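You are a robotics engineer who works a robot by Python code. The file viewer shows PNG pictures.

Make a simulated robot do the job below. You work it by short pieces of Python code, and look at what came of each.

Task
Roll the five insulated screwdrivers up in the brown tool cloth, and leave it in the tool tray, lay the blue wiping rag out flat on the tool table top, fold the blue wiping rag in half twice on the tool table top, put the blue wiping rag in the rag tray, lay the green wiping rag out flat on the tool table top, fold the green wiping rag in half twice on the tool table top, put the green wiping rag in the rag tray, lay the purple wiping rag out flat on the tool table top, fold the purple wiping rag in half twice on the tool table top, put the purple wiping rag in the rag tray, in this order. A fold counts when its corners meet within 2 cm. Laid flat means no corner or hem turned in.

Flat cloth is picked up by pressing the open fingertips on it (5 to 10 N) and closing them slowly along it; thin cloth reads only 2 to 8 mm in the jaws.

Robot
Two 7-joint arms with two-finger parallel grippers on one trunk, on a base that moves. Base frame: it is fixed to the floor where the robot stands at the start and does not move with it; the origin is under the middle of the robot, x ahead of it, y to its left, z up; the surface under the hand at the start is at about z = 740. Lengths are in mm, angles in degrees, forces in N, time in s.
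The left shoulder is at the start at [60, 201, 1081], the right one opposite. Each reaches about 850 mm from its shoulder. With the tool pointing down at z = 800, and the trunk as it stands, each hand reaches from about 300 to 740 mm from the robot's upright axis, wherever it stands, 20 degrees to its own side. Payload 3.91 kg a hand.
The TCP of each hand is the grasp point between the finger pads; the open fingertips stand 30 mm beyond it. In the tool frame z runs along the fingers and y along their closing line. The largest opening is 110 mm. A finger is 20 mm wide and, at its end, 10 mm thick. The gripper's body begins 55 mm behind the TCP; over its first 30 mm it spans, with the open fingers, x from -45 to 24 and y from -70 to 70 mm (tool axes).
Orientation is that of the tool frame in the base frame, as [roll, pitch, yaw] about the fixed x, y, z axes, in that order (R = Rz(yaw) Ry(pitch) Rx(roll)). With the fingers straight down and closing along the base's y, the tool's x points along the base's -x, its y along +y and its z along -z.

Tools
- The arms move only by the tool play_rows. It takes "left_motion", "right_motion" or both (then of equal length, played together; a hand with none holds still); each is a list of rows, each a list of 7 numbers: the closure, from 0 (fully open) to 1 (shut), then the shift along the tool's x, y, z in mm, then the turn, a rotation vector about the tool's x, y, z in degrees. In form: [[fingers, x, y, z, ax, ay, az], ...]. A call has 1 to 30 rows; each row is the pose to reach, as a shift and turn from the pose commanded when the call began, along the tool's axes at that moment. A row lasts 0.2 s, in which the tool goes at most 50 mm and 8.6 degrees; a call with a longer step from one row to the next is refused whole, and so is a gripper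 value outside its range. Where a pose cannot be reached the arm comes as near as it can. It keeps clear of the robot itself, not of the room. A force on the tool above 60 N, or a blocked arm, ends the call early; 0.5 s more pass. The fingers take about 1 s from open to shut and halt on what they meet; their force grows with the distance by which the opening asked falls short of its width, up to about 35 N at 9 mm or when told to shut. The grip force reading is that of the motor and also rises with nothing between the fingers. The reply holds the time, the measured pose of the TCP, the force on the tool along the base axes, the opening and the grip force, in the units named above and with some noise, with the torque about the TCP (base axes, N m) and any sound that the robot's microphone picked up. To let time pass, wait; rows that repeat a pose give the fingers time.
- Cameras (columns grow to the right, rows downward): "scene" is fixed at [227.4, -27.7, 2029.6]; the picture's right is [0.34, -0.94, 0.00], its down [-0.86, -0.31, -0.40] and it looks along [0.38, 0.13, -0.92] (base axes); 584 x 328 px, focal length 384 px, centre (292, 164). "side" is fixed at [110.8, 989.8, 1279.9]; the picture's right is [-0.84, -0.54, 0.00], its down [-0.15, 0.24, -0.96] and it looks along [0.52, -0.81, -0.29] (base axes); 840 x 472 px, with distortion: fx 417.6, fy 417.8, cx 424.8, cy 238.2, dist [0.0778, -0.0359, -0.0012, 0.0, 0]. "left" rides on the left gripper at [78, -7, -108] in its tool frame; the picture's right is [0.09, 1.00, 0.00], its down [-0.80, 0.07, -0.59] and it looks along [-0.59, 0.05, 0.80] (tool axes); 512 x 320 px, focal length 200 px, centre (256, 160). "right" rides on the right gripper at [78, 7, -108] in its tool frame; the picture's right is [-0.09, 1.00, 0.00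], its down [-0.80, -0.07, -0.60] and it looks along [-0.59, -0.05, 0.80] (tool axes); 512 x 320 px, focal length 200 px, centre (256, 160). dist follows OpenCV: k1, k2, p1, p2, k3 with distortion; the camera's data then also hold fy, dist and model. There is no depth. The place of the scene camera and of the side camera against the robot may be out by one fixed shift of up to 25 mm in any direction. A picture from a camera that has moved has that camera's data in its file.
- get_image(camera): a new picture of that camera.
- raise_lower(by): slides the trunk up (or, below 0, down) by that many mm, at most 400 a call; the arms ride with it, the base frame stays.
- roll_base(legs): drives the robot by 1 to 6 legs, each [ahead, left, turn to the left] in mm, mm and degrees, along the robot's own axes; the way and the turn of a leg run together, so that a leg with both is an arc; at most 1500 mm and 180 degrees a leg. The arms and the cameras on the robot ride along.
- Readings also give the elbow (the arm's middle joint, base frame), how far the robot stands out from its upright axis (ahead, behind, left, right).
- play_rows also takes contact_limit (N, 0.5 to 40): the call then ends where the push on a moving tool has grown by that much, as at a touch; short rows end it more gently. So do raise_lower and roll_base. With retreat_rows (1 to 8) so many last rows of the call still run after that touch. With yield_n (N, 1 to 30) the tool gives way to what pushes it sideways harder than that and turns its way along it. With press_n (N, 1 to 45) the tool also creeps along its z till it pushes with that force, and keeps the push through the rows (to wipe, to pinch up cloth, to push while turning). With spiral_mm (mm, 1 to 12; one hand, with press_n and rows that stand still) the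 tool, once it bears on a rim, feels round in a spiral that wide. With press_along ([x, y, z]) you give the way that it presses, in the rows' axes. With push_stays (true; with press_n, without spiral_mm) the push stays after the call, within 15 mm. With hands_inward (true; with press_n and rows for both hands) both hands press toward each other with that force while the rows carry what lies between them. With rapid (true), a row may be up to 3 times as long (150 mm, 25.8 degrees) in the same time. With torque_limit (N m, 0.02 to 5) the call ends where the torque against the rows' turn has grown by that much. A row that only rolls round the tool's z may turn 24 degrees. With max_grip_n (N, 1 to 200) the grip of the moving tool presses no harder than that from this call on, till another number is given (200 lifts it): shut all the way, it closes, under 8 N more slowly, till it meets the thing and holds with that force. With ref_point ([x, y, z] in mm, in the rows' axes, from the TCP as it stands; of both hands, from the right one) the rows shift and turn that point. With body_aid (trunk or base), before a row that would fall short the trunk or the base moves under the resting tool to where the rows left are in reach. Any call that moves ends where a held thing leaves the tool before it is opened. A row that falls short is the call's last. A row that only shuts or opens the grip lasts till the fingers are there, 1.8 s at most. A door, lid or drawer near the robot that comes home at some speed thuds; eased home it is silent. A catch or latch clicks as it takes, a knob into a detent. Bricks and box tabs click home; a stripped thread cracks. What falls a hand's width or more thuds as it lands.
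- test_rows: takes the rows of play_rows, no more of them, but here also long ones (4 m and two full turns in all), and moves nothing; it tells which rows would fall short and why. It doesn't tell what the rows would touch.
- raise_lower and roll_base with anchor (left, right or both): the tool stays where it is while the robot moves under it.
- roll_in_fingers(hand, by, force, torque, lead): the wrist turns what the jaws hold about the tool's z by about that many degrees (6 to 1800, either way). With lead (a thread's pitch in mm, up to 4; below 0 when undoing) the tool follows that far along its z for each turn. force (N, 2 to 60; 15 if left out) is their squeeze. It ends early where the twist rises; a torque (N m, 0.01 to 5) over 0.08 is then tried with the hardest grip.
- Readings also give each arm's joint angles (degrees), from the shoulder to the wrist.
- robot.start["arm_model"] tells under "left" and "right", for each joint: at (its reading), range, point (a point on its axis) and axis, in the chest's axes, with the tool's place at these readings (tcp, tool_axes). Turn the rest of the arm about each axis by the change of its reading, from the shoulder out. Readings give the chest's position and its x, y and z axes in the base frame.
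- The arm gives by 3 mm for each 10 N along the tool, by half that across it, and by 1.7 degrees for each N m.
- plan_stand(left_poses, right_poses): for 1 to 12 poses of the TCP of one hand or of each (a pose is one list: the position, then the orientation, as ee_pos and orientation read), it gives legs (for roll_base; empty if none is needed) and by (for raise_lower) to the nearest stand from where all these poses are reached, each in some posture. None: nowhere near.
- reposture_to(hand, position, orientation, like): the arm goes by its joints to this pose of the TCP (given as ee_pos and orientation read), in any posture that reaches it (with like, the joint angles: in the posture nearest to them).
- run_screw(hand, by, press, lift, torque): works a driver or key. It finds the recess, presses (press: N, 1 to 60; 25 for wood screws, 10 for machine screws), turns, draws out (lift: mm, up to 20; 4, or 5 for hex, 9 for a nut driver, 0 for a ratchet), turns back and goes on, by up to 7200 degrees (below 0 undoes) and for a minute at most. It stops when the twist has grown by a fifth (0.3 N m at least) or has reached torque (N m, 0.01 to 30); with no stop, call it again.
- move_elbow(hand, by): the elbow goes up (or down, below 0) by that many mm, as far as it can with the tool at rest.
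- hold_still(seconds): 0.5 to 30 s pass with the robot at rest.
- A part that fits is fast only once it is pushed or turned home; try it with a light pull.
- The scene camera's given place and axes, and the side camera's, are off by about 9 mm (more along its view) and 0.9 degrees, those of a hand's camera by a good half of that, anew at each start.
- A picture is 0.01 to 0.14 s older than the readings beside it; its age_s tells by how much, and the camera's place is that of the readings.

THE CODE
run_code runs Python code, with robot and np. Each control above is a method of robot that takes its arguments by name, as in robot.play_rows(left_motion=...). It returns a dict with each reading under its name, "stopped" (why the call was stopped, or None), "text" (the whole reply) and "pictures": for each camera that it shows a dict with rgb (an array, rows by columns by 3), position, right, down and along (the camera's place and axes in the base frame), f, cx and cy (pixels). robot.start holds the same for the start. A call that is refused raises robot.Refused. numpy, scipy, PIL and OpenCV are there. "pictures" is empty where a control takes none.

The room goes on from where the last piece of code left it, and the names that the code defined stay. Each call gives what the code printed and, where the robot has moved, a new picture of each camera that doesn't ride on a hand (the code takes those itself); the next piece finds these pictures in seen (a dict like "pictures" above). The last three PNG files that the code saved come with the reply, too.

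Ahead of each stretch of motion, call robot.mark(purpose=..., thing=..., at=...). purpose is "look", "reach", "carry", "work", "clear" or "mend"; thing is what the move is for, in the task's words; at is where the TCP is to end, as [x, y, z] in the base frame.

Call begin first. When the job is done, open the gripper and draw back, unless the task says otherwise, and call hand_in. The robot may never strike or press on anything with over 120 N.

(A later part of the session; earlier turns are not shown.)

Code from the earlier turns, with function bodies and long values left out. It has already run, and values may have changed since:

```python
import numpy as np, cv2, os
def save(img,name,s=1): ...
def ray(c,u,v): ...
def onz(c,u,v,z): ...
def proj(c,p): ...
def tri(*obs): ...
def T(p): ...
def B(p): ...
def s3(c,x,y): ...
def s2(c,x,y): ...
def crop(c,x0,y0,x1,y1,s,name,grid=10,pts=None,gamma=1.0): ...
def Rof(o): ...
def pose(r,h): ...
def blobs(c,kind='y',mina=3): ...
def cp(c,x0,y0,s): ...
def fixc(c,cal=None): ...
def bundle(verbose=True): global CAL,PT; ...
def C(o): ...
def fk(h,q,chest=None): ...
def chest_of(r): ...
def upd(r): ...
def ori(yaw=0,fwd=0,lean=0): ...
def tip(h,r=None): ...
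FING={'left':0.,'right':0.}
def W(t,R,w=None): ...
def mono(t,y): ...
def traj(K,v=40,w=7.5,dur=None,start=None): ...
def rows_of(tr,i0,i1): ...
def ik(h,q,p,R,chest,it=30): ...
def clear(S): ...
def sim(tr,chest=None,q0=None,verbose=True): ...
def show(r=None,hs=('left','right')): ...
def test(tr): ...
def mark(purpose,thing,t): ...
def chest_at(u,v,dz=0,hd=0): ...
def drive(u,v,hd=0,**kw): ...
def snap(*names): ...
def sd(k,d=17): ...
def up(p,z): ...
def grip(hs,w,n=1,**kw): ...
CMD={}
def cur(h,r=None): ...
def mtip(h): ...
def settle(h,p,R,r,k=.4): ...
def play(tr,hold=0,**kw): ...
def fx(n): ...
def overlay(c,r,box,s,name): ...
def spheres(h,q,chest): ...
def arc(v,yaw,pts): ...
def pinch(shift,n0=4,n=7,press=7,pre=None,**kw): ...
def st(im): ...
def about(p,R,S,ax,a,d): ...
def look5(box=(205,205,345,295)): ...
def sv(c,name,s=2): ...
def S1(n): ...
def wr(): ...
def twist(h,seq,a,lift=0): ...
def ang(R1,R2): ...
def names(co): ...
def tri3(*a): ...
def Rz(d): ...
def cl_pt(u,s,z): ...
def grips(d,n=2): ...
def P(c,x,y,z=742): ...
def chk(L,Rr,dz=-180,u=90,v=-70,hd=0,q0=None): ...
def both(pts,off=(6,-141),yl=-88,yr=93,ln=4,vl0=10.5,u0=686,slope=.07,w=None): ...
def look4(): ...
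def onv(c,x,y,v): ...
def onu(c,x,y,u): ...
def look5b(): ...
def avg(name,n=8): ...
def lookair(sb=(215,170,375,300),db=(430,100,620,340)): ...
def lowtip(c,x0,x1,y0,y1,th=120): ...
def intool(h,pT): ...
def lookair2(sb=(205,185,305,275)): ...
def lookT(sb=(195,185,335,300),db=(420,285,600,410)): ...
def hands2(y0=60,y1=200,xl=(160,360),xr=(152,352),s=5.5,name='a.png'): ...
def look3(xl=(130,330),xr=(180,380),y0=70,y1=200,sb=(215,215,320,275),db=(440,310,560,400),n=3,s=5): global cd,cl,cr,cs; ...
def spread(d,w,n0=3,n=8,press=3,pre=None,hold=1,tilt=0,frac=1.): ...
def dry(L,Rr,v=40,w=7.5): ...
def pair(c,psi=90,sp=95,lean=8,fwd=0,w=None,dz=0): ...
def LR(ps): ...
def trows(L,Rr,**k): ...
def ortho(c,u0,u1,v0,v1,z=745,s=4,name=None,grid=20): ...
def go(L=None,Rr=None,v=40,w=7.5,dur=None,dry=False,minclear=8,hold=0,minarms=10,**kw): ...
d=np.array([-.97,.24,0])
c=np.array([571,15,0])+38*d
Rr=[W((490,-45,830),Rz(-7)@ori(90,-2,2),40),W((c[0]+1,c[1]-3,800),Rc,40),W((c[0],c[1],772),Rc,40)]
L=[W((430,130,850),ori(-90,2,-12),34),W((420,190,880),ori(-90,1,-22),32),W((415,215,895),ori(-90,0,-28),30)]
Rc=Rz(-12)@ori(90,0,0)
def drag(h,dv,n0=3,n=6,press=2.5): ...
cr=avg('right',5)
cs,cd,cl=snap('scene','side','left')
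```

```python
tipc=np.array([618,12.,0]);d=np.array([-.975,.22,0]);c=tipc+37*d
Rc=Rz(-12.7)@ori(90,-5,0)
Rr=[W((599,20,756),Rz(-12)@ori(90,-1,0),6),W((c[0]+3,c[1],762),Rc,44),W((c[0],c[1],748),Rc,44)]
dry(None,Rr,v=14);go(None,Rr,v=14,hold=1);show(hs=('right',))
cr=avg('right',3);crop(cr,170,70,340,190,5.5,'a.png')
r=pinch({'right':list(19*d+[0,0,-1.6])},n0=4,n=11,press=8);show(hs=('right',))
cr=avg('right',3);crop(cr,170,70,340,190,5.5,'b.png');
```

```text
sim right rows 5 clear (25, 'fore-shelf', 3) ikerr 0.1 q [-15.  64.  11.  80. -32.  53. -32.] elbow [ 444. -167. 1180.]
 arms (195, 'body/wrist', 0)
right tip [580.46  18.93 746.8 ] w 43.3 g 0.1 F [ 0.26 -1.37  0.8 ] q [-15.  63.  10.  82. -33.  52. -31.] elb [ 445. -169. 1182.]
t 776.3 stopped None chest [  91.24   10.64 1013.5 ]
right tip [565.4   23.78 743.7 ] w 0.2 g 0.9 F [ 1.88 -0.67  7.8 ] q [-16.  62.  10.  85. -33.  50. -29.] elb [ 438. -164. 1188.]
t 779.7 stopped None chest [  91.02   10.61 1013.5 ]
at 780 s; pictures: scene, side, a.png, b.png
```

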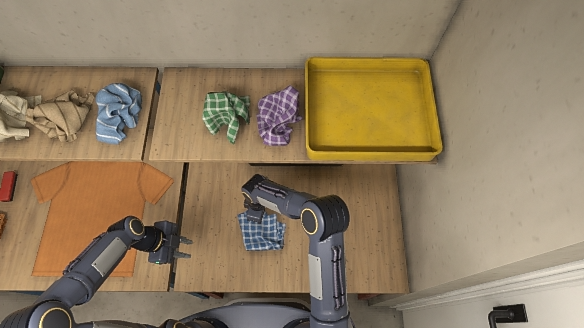

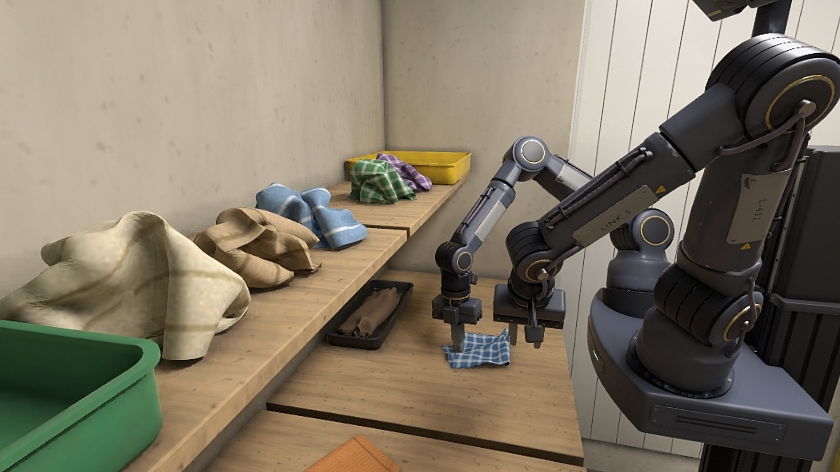

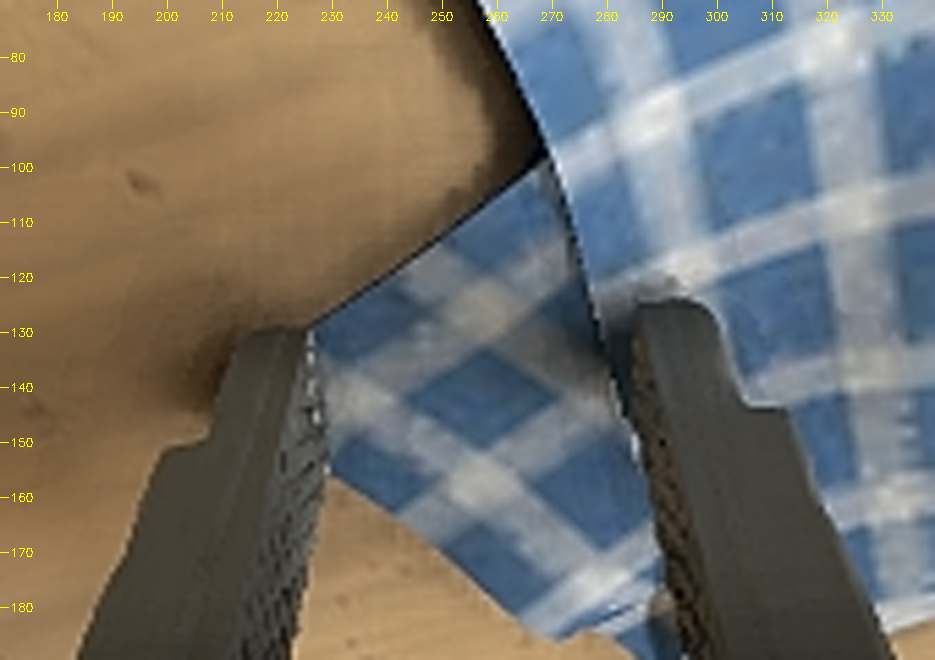

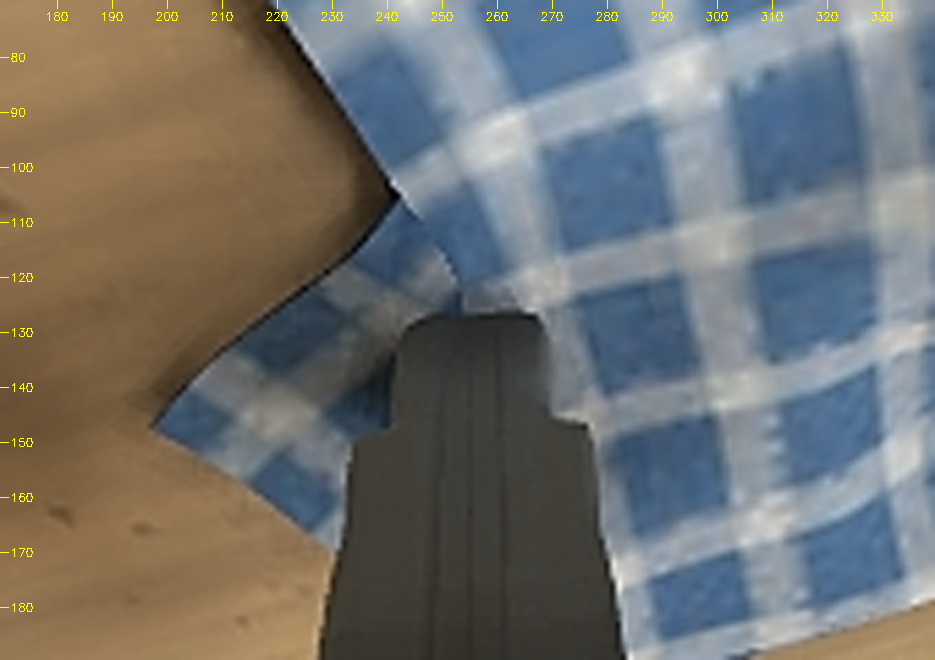

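```python
Ra=ori(38,0,0)
Rr=[W((566,25,765),Rz(-14)@ori(90,-3,0),10),W((572,42,790),ori(55,0,0),36),W((574,50,785),Ra,48)]
dry(None,Rr,v=25);go(None,Rr,v=25,hold=1);show(hs=('right',))
c0=cr;cr=avg('right',4);cs,cd,cl=snap('scene','side','left')
crop(cr,160,50,360,200,5.6,'a.png');ortho(cr,500,650,-50,130,z=755,s=5.5,name='b.png');crop(cd,420,310,530,390,9,'c.png');
```

```text
sim right rows 8 clear (31, 'fore-shelf', 4) ikerr 0.2 q [-27.  59.   1.  83. -25.  50.   8.] elbow [ 409. -123. 1221.]
 arms (147, 'body/body', 8)
right tip [570.47  50.93 779.9 ] w 47.7 g 0.0 F [0.  0.  0.9] q [-28.  60.   1.  84. -24.  49.   8.] elb [ 407. -121. 1218.]
t 781.8 stopped None chest [  91.15   10.67 1013.5 ]
at 782 s; pictures: scene, side, a.png, b.png, c.png
```

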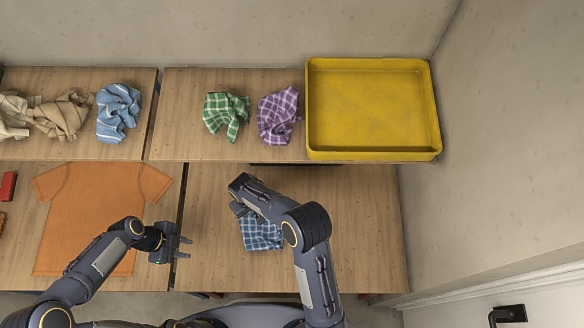

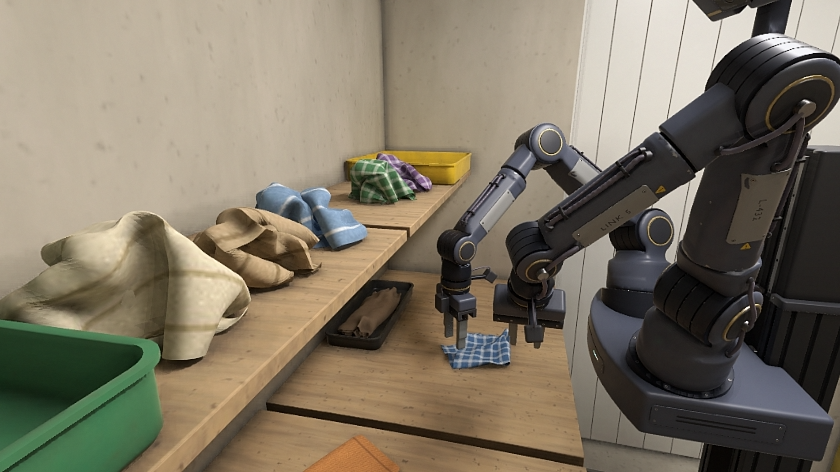

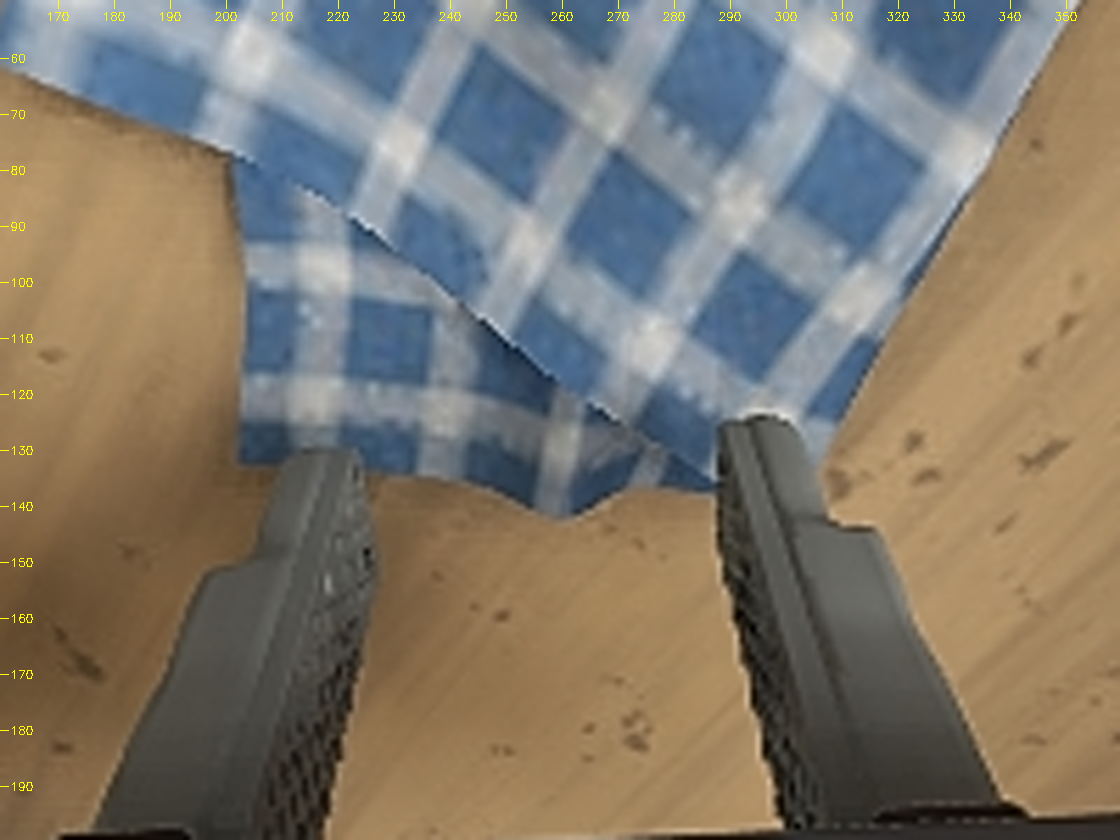

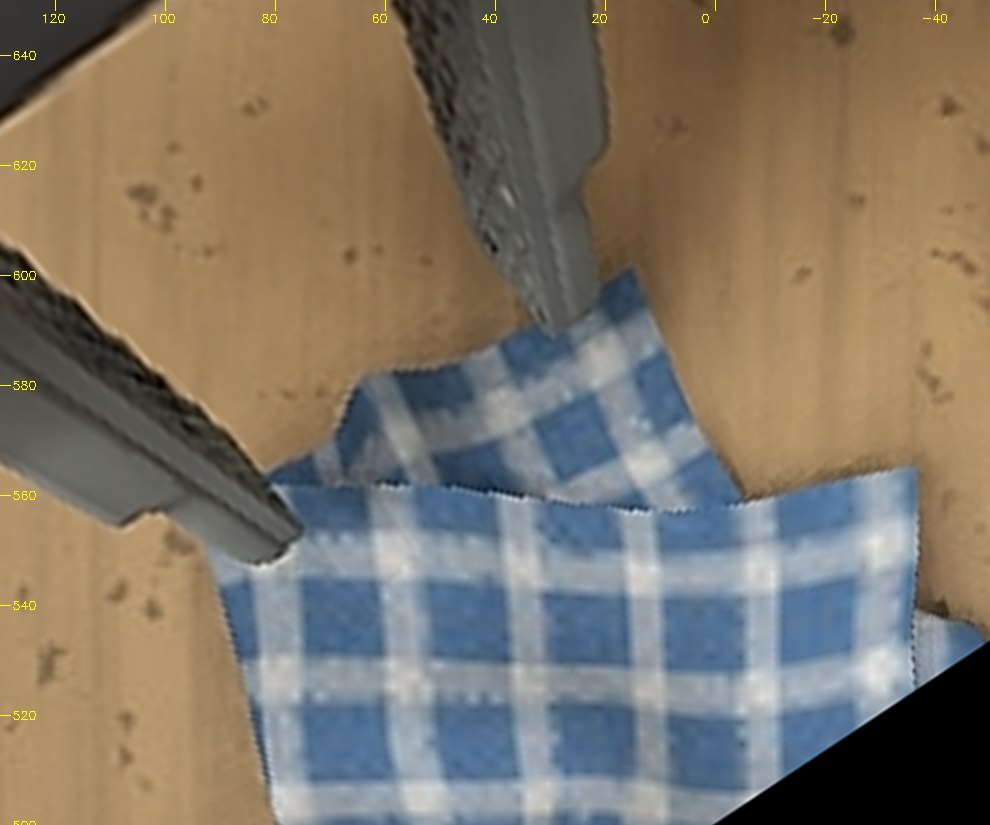

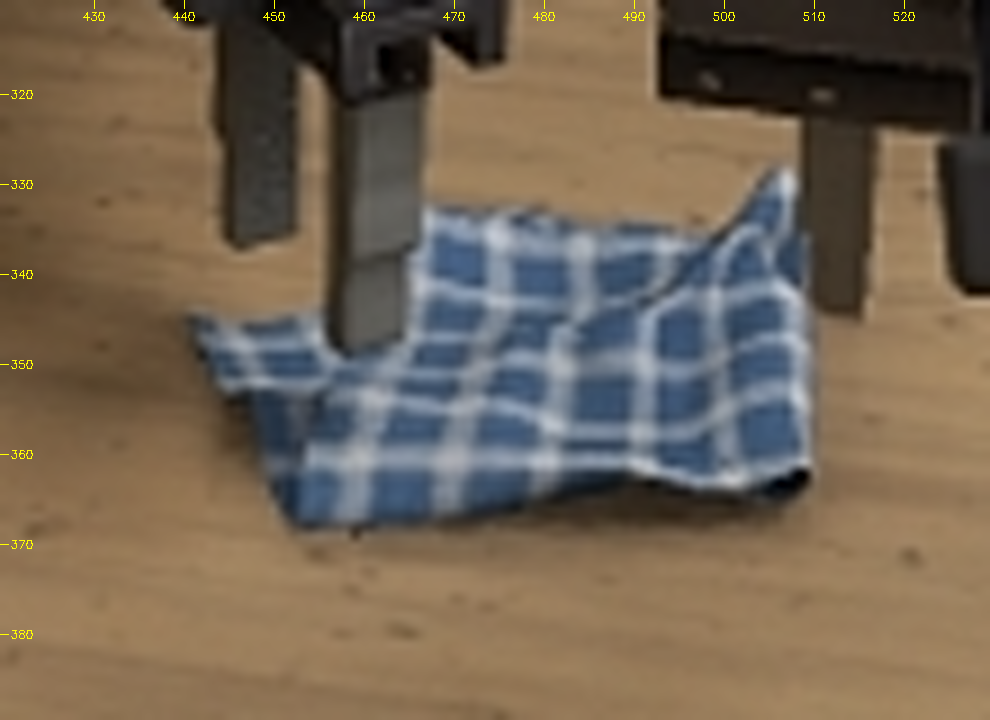

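```python
print(tri3((cr,202.5,132),(cd,440.5,344.5)),tri3((cr,202.5,132),(c0,197,147)))
print('crest',tri3((cr,260,142),(cd,444.5,352.5)))
print(P(cr,202.5,132,741),P(cr,260,142,760),P(cr,290,137,745))
crop(cl,0,0,512,320,2.2,'a.png');
```

```text
[606.98  15.65 746.48] [613.03  16.17 734.37]
crest [585.29  64.16 754.98]
[609.5  16.  741. ] [578.7  62.2 760. ] [565.4  88.5 745. ]
at 782 s; pictures: a.png
```

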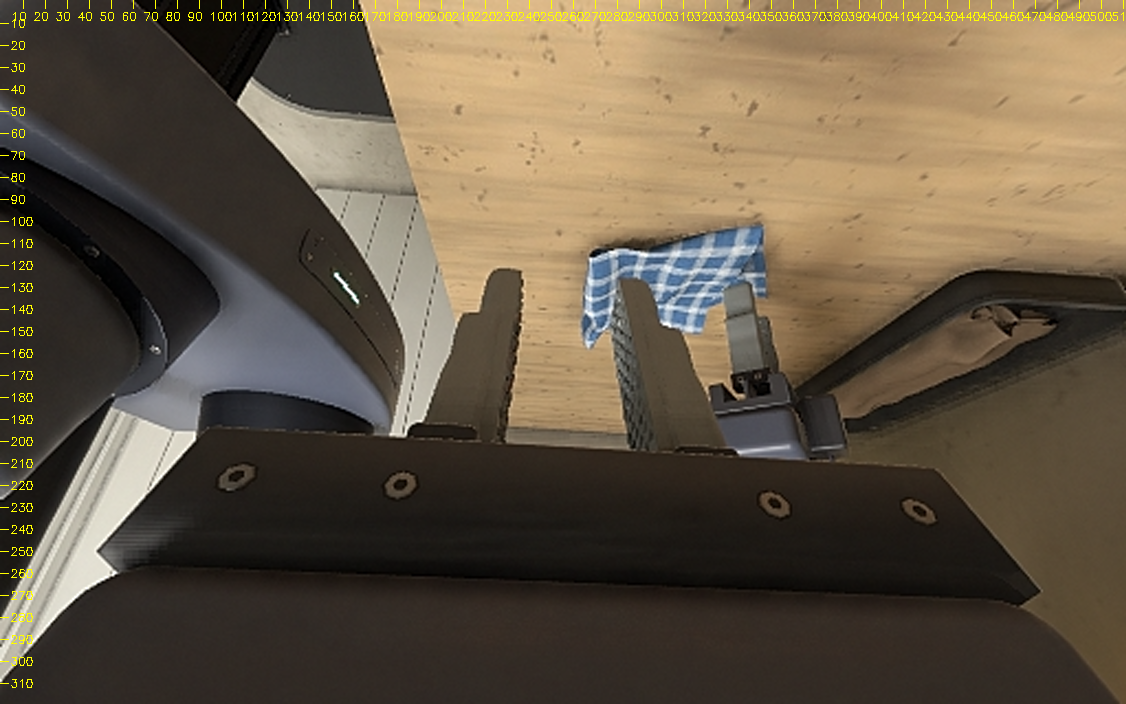

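```python
go(None,[W((574,56,748),ori(32,0,0),52)],v=18)
r=pinch({'right':[0,0,0]},n0=3,n=8,press=7);show(hs=('right',))
cr=avg('right',3);crop(cr,170,70,340,190,5.5,'b.png');
```

```text
right tip [571.6  54.2 742.1] w 10.3 g 32.8 F [-0.22  1.46  5.2 ] q [-28.  64.  -1.  83. -23.  45.  14.] elb [ 420. -106. 1198.]
t 787.3 stopped None chest [  90.96   10.74 1013.5 ]
at 787 s; pictures: scene, side, b.png
```

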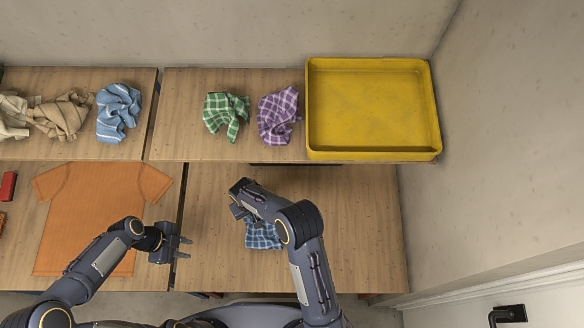

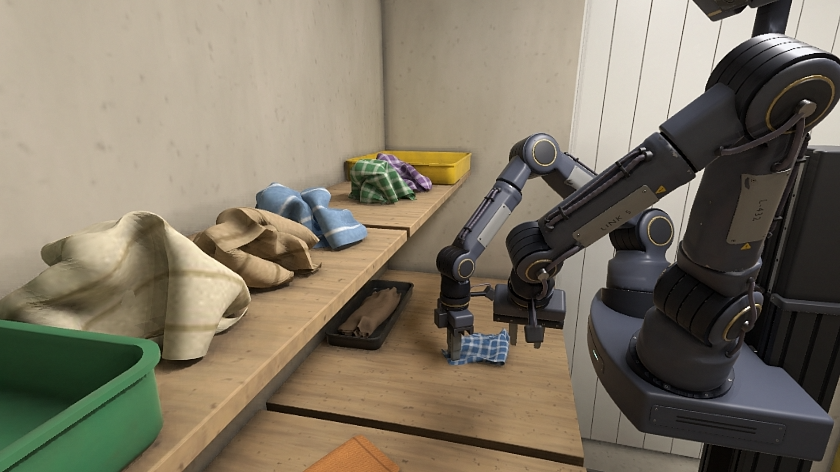

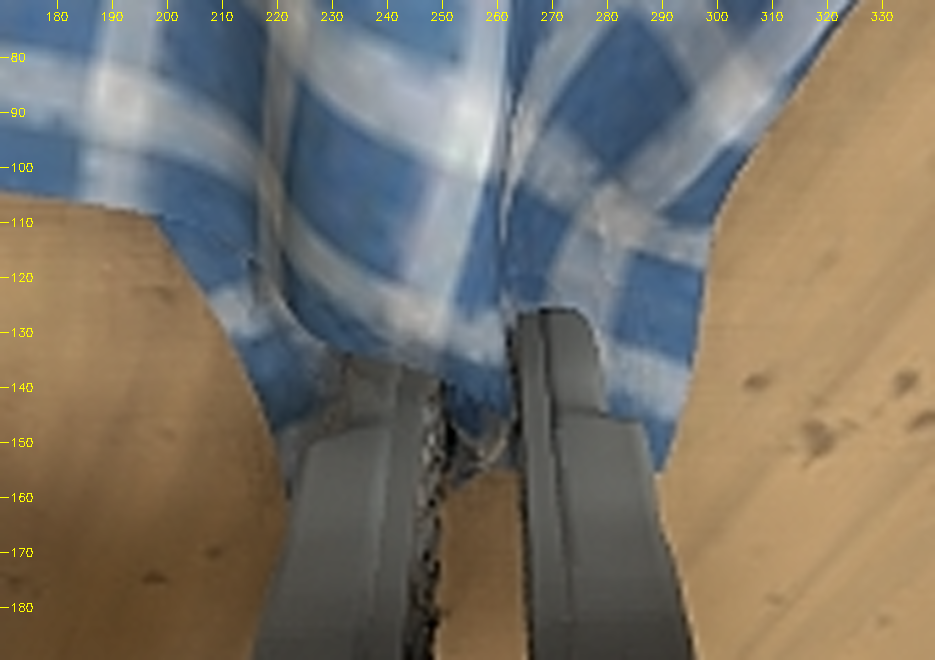

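```python
mark('mend','blue wiping rag',(445,0,1220))
Rr=[W((555,50,790),ori(36,3,0)),W((490,25,900),ori(55,5,4)),W((450,0,1050),ori(78,2,10)),W((445,-10,1195),ori(90,0,15))]
L=[W((417,214,897),ori(-90,0,-34),32),W((422,210,900),ori(-90,0,-48),34),W((430,195,905),ori(-90,0,-64),36),W((440,160,905),ori(-90,0,-78),40)]
dry(L,Rr,v=36)
go(L,Rr,v=36);upd(robot.hold_still(seconds=1.0));show()
cl,cr,cs,cd=lookair((200,150,330,280),(440,140,600,360))
```

```text
sim left rows 15 clear (92, 'cam-table', 15) ikerr 0.2 q [  54.   38.   27.  116.   36.   67. -143.] elbow [ 269.  463. 1205.]
 sim right rows 15 clear (49, 'wrist-shelf', 3) ikerr 0.2 q [-24.  14.  21.  74.  -9.  96. -45.] elbow [ 224. -273. 1332.]
 arms (136, 'body/body', 3)
left tip [440.21 161.34 904.96] w 40.1 g 0.2 F [-0.19  0.07 -0.2 ] q [  54.   38.   27.  116.   36.   67. -143.] elb [ 271.  461. 1204.]
right tip [ 441.79   -9.77 1192.76] w 10.5 g 33.6 F [ 0.35  0.09 -1.3 ] q [-25.  13.  21.  75.  -8.  96. -45.] elb [ 221. -277. 1331.]
t 792.4 stopped None chest [  91.02   10.61 1013.5 ]
at 793 s; pictures: scene, side, a.png, b.png, c.png
```

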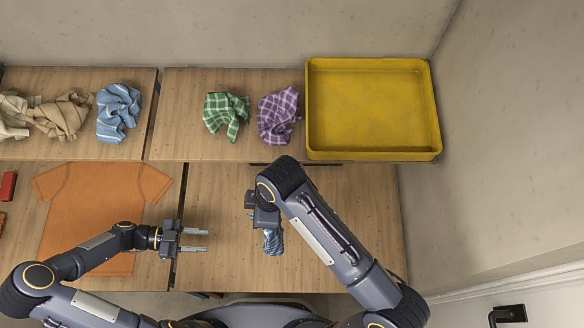

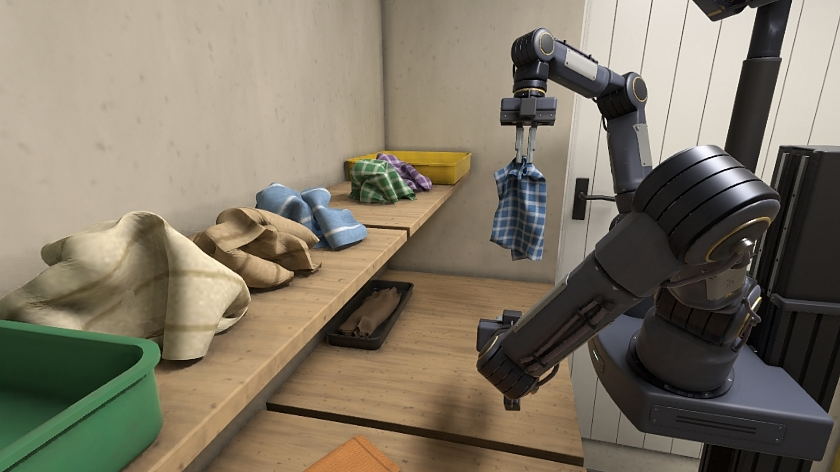

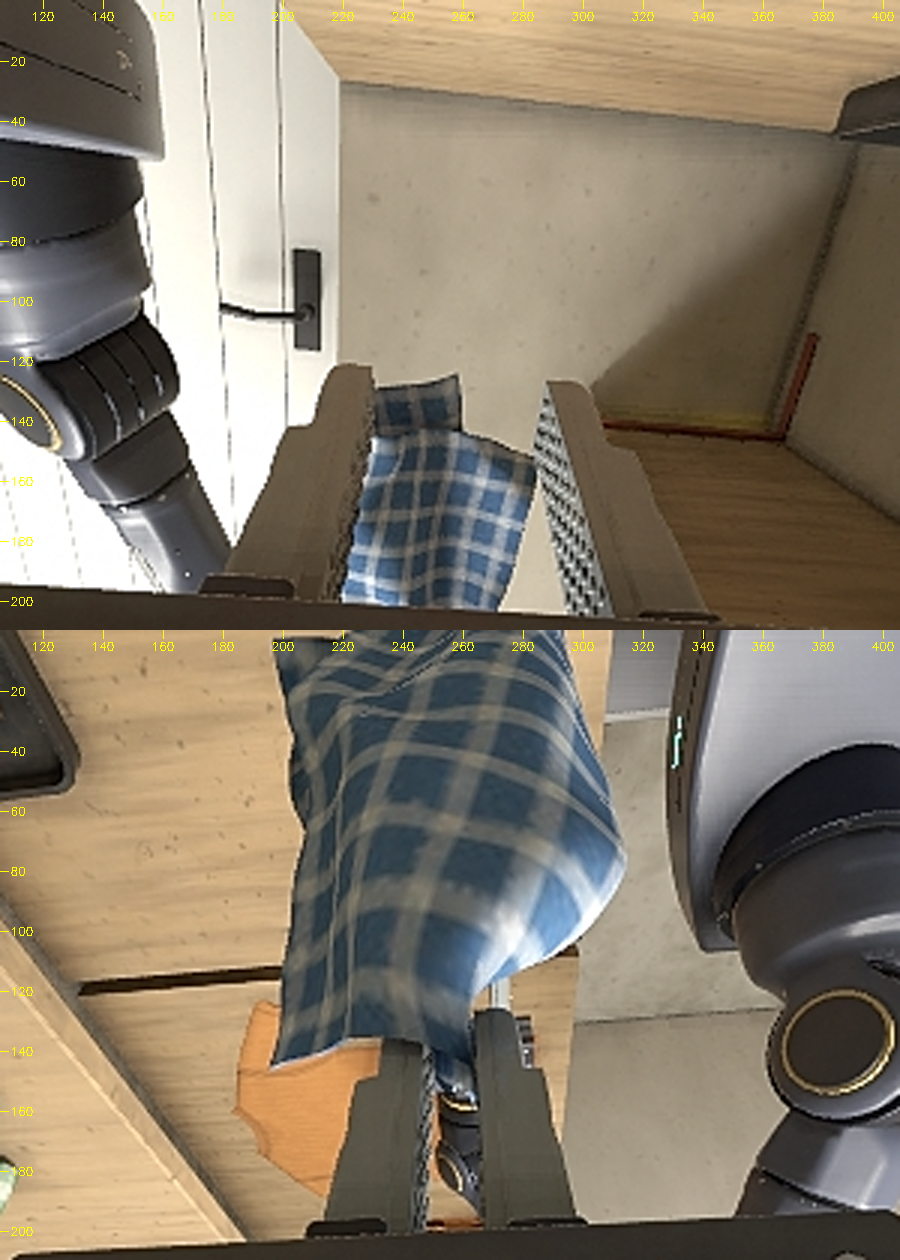

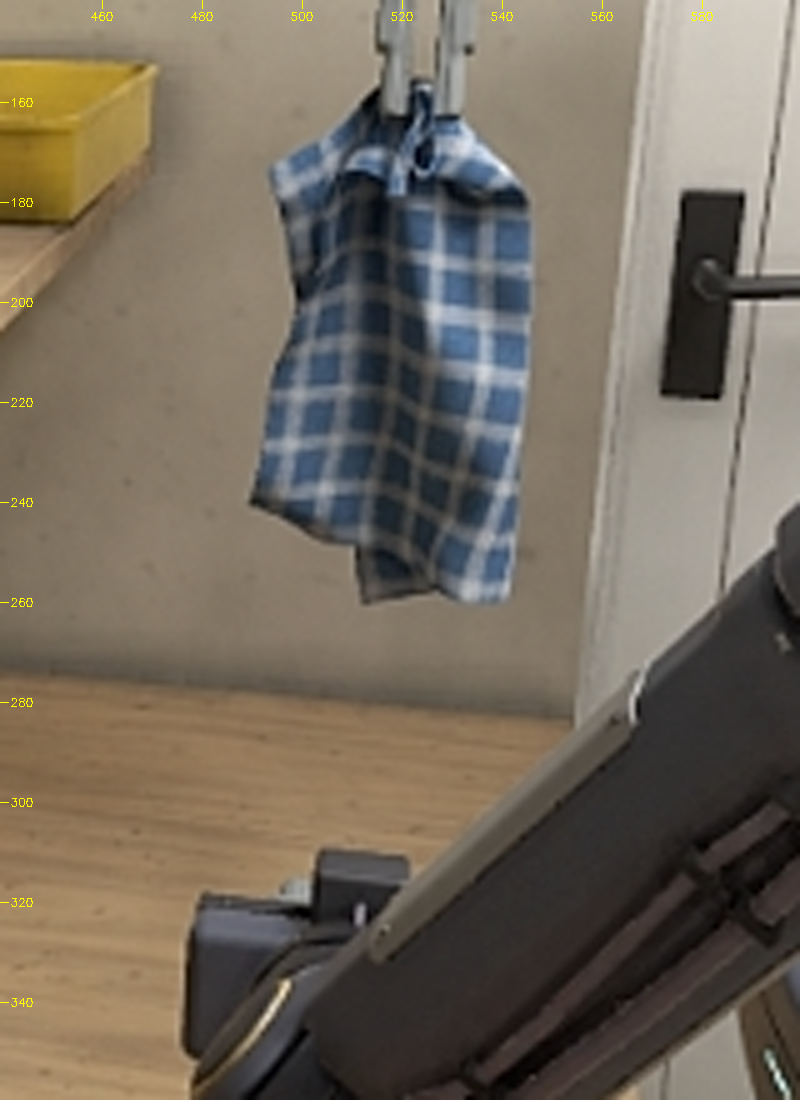

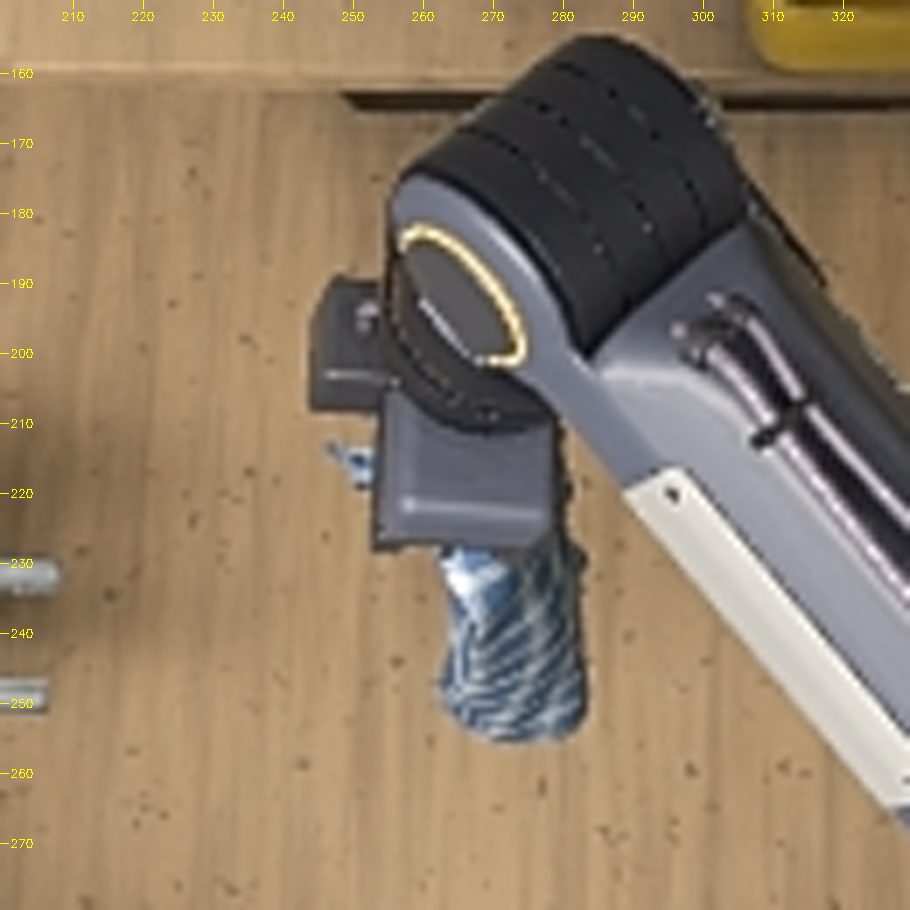

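```python
cl,cr,cs,cd=[avg(k,3) for k in('left','right','scene','side')]
crop(cl,200,100,310,215,9,'a.png');crop(cd,480,200,560,275,12,'b.png');crop(cr,150,0,350,160,5,'c.png')
print('A',tri3((cl,284,152),(cd,489.5,240)),'B',tri3((cl,258,124),(cd,512,260)))
print('A up',tri3((cl,272,200),(cd,495,212)),'A bottom',tri3((cl,260,144),(cd,510,248)))
```

```text
A [ 506.47  -59.93 1000.42] B [451.05 -68.15 951.53]
A up [ 491.35  -12.61 1080.86] A bottom [457.49 -54.34 985.85]
at 793 s; pictures: a.png, b.png, c.png
```

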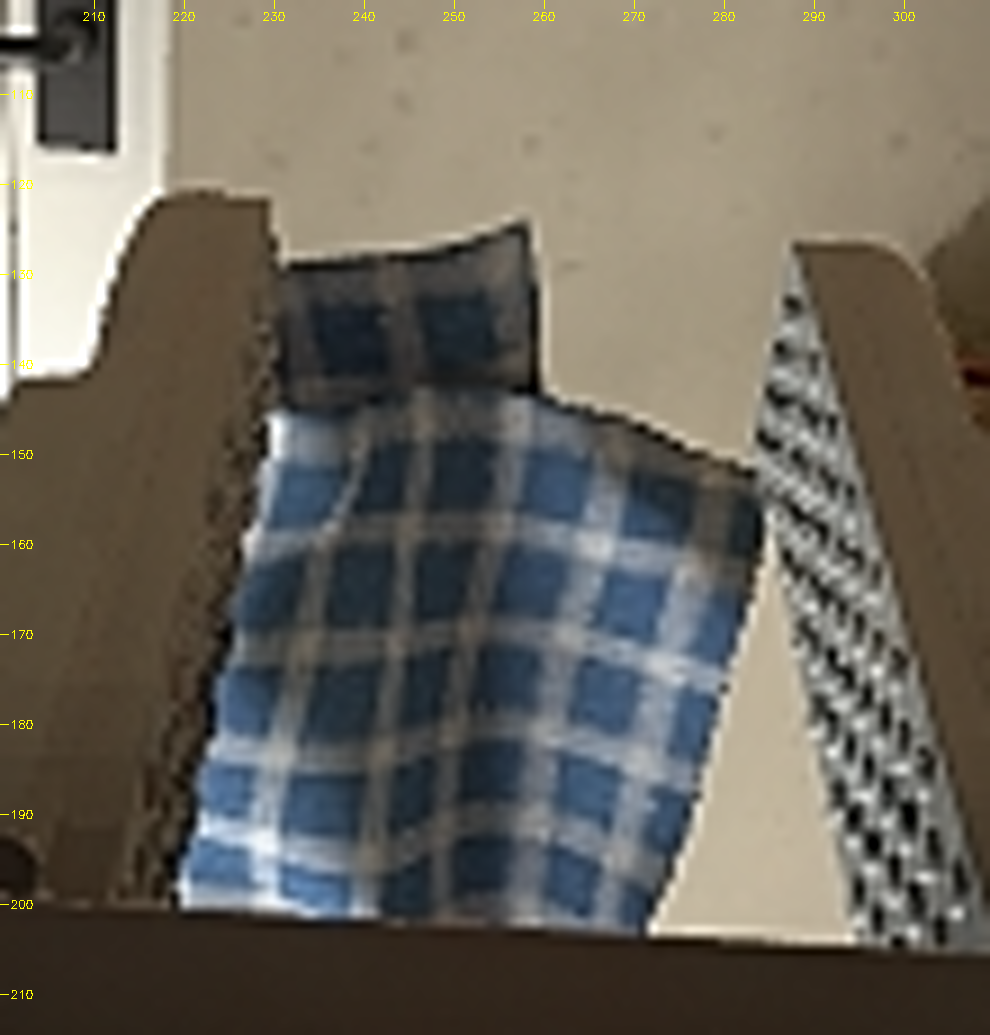

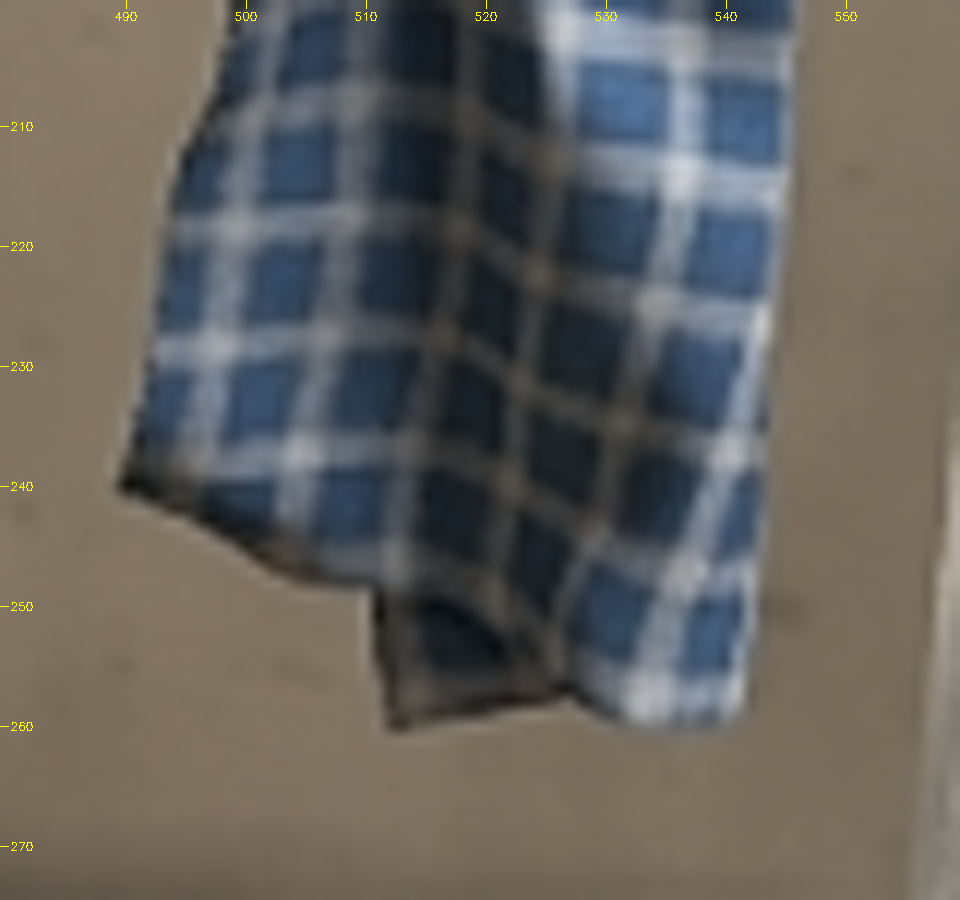

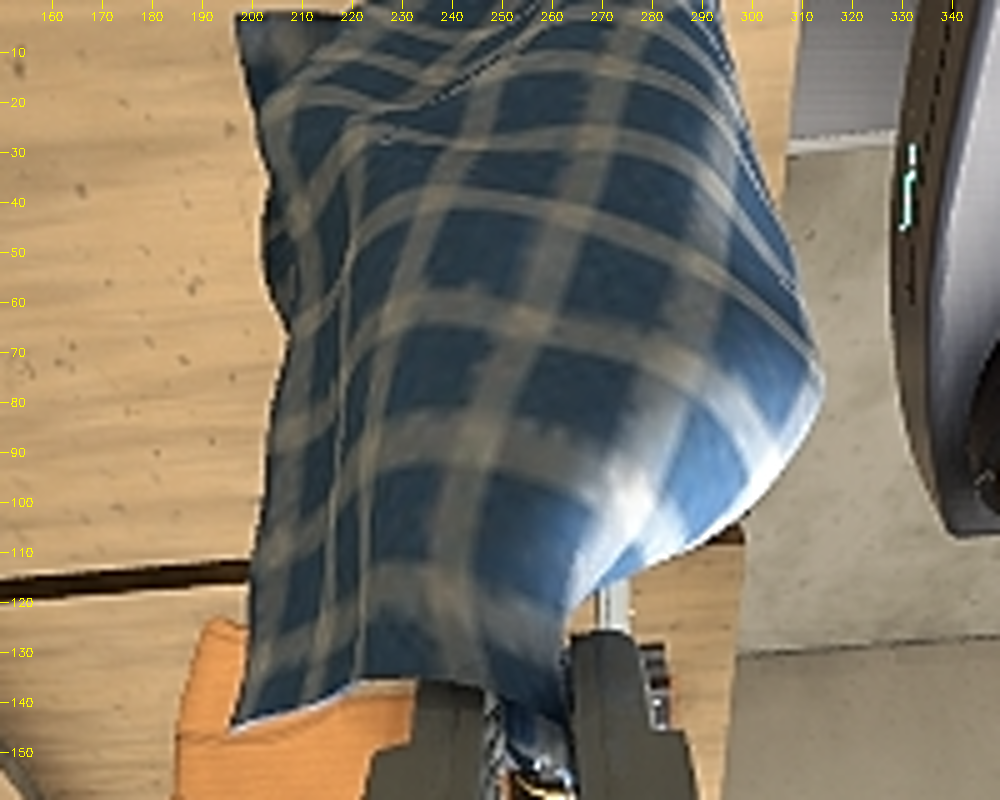

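```python
print(tri3((cl,284,152),(cd,489.5,240),(cr,197,2)),tri3((cl,284,152),(cr,197,2)))
R0=ori(90,0,15)
Rr=[W((430,-14,1195),Rz(47)@R0),W((412,-18,1195),Rz(95)@R0)]
L=[W((450,150,955),ori(-90,0,-80),38),W((458,112,1008),ori(-90,0,-82),36)]
dry(L,Rr,v=30)
go(L,Rr,v=30);upd(robot.hold_still(seconds=1.2));show()
cl,cr,cs,cd=lookair((200,150,330,280),(440,130,600,330))
```

```text
[ 505.41  -57.59 1000.16] [504.87 -56.81 998.94]
 sim left rows 15 clear (89, 'body-shelf', 15) ikerr 0.2 q [  49.   27.   35.  118.   48.   70. -134.] elbow [ 247.  424. 1257.]
 sim right rows 15 clear (145, 'cam-ytray', 9) ikerr 18.4 q [ -31.   24.   21.   64.  -11.  115. -133.] elbow [ 270. -230. 1327.]
 arms (265, 'body/body', 15)
 sim left rows 15 clear (89, 'body-shelf', 15) ikerr 0.2 q [  49.   27.   35.  118.   48.   70. -134.] elbow [ 247.  424. 1257.]
 sim right rows 15 clear (145, 'cam-ytray', 9) ikerr 18.4 q [ -31.   24.   21.   64.  -11.  115. -133.] elbow [ 270. -230. 1327.]
 arms (265, 'body/body', 15)
Traceback (most recent call last):
  File "code259", line 6, in <module>
    go(L,Rr,v=30);upd(robot.hold_still(seconds=1.2));show()
    ~~^^^^^^^^^^^
  File "code248", line 8, in go
    sim(tr);raise RuntimeError('clearance/reach')
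            ^^^^^^^^^^^^^^^^^^^^^^^^^^^^^^^^^^^^^
RuntimeError: clearance/reach
at 793 s; pictures: none, as the robot has not moved
```

```python
R1=ori(90,0,10)
Rr=[W((432,-14,1165),Rz(47)@ori(90,0,12)),W((418,-18,1140),Rz(95)@R1)]
L=[W((450,145,930),ori(-90,0,-80),38),W((458,112,955),ori(-90,0,-82),36)]
dry(L,Rr,v=30)
go(L,Rr,v=30);upd(robot.hold_still(seconds=1.2));show()
cl,cr,cs,cd=lookair((200,150,330,280),(440,150,600,350))
```

```text
sim left rows 15 clear (92, 'cam-table', 0) ikerr 0.1 q [  49.   36.   33.  118.   44.   65. -140.] elbow [ 276.  447. 1220.]
 sim right rows 15 clear (125, 'cam-ytray', 9) ikerr 0.3 q [ -19.   22.   35.   78.  -17.  106. -131.] elbow [ 273. -260. 1320.]
 arms (267, 'body/body', 15)
left tip [457.07 112.86 954.78] w 36.2 g 0.1 F [-0.64 -0.3   0.6 ] q [  50.   35.   33.  118.   44.   65. -140.] elb [ 273.  449. 1220.]
right tip [ 418.07  -16.19 1137.04] w 10.3 g 32.0 F [-0.38 -0.18  0.  ] q [ -18.   22.   35.   79.  -17.  106. -130.] elb [ 273. -261. 1320.]
t 798.1 stopped None chest [  91.11   10.58 1013.5 ]
at 798 s; pictures: scene, side, a.png, b.png, c.png
```

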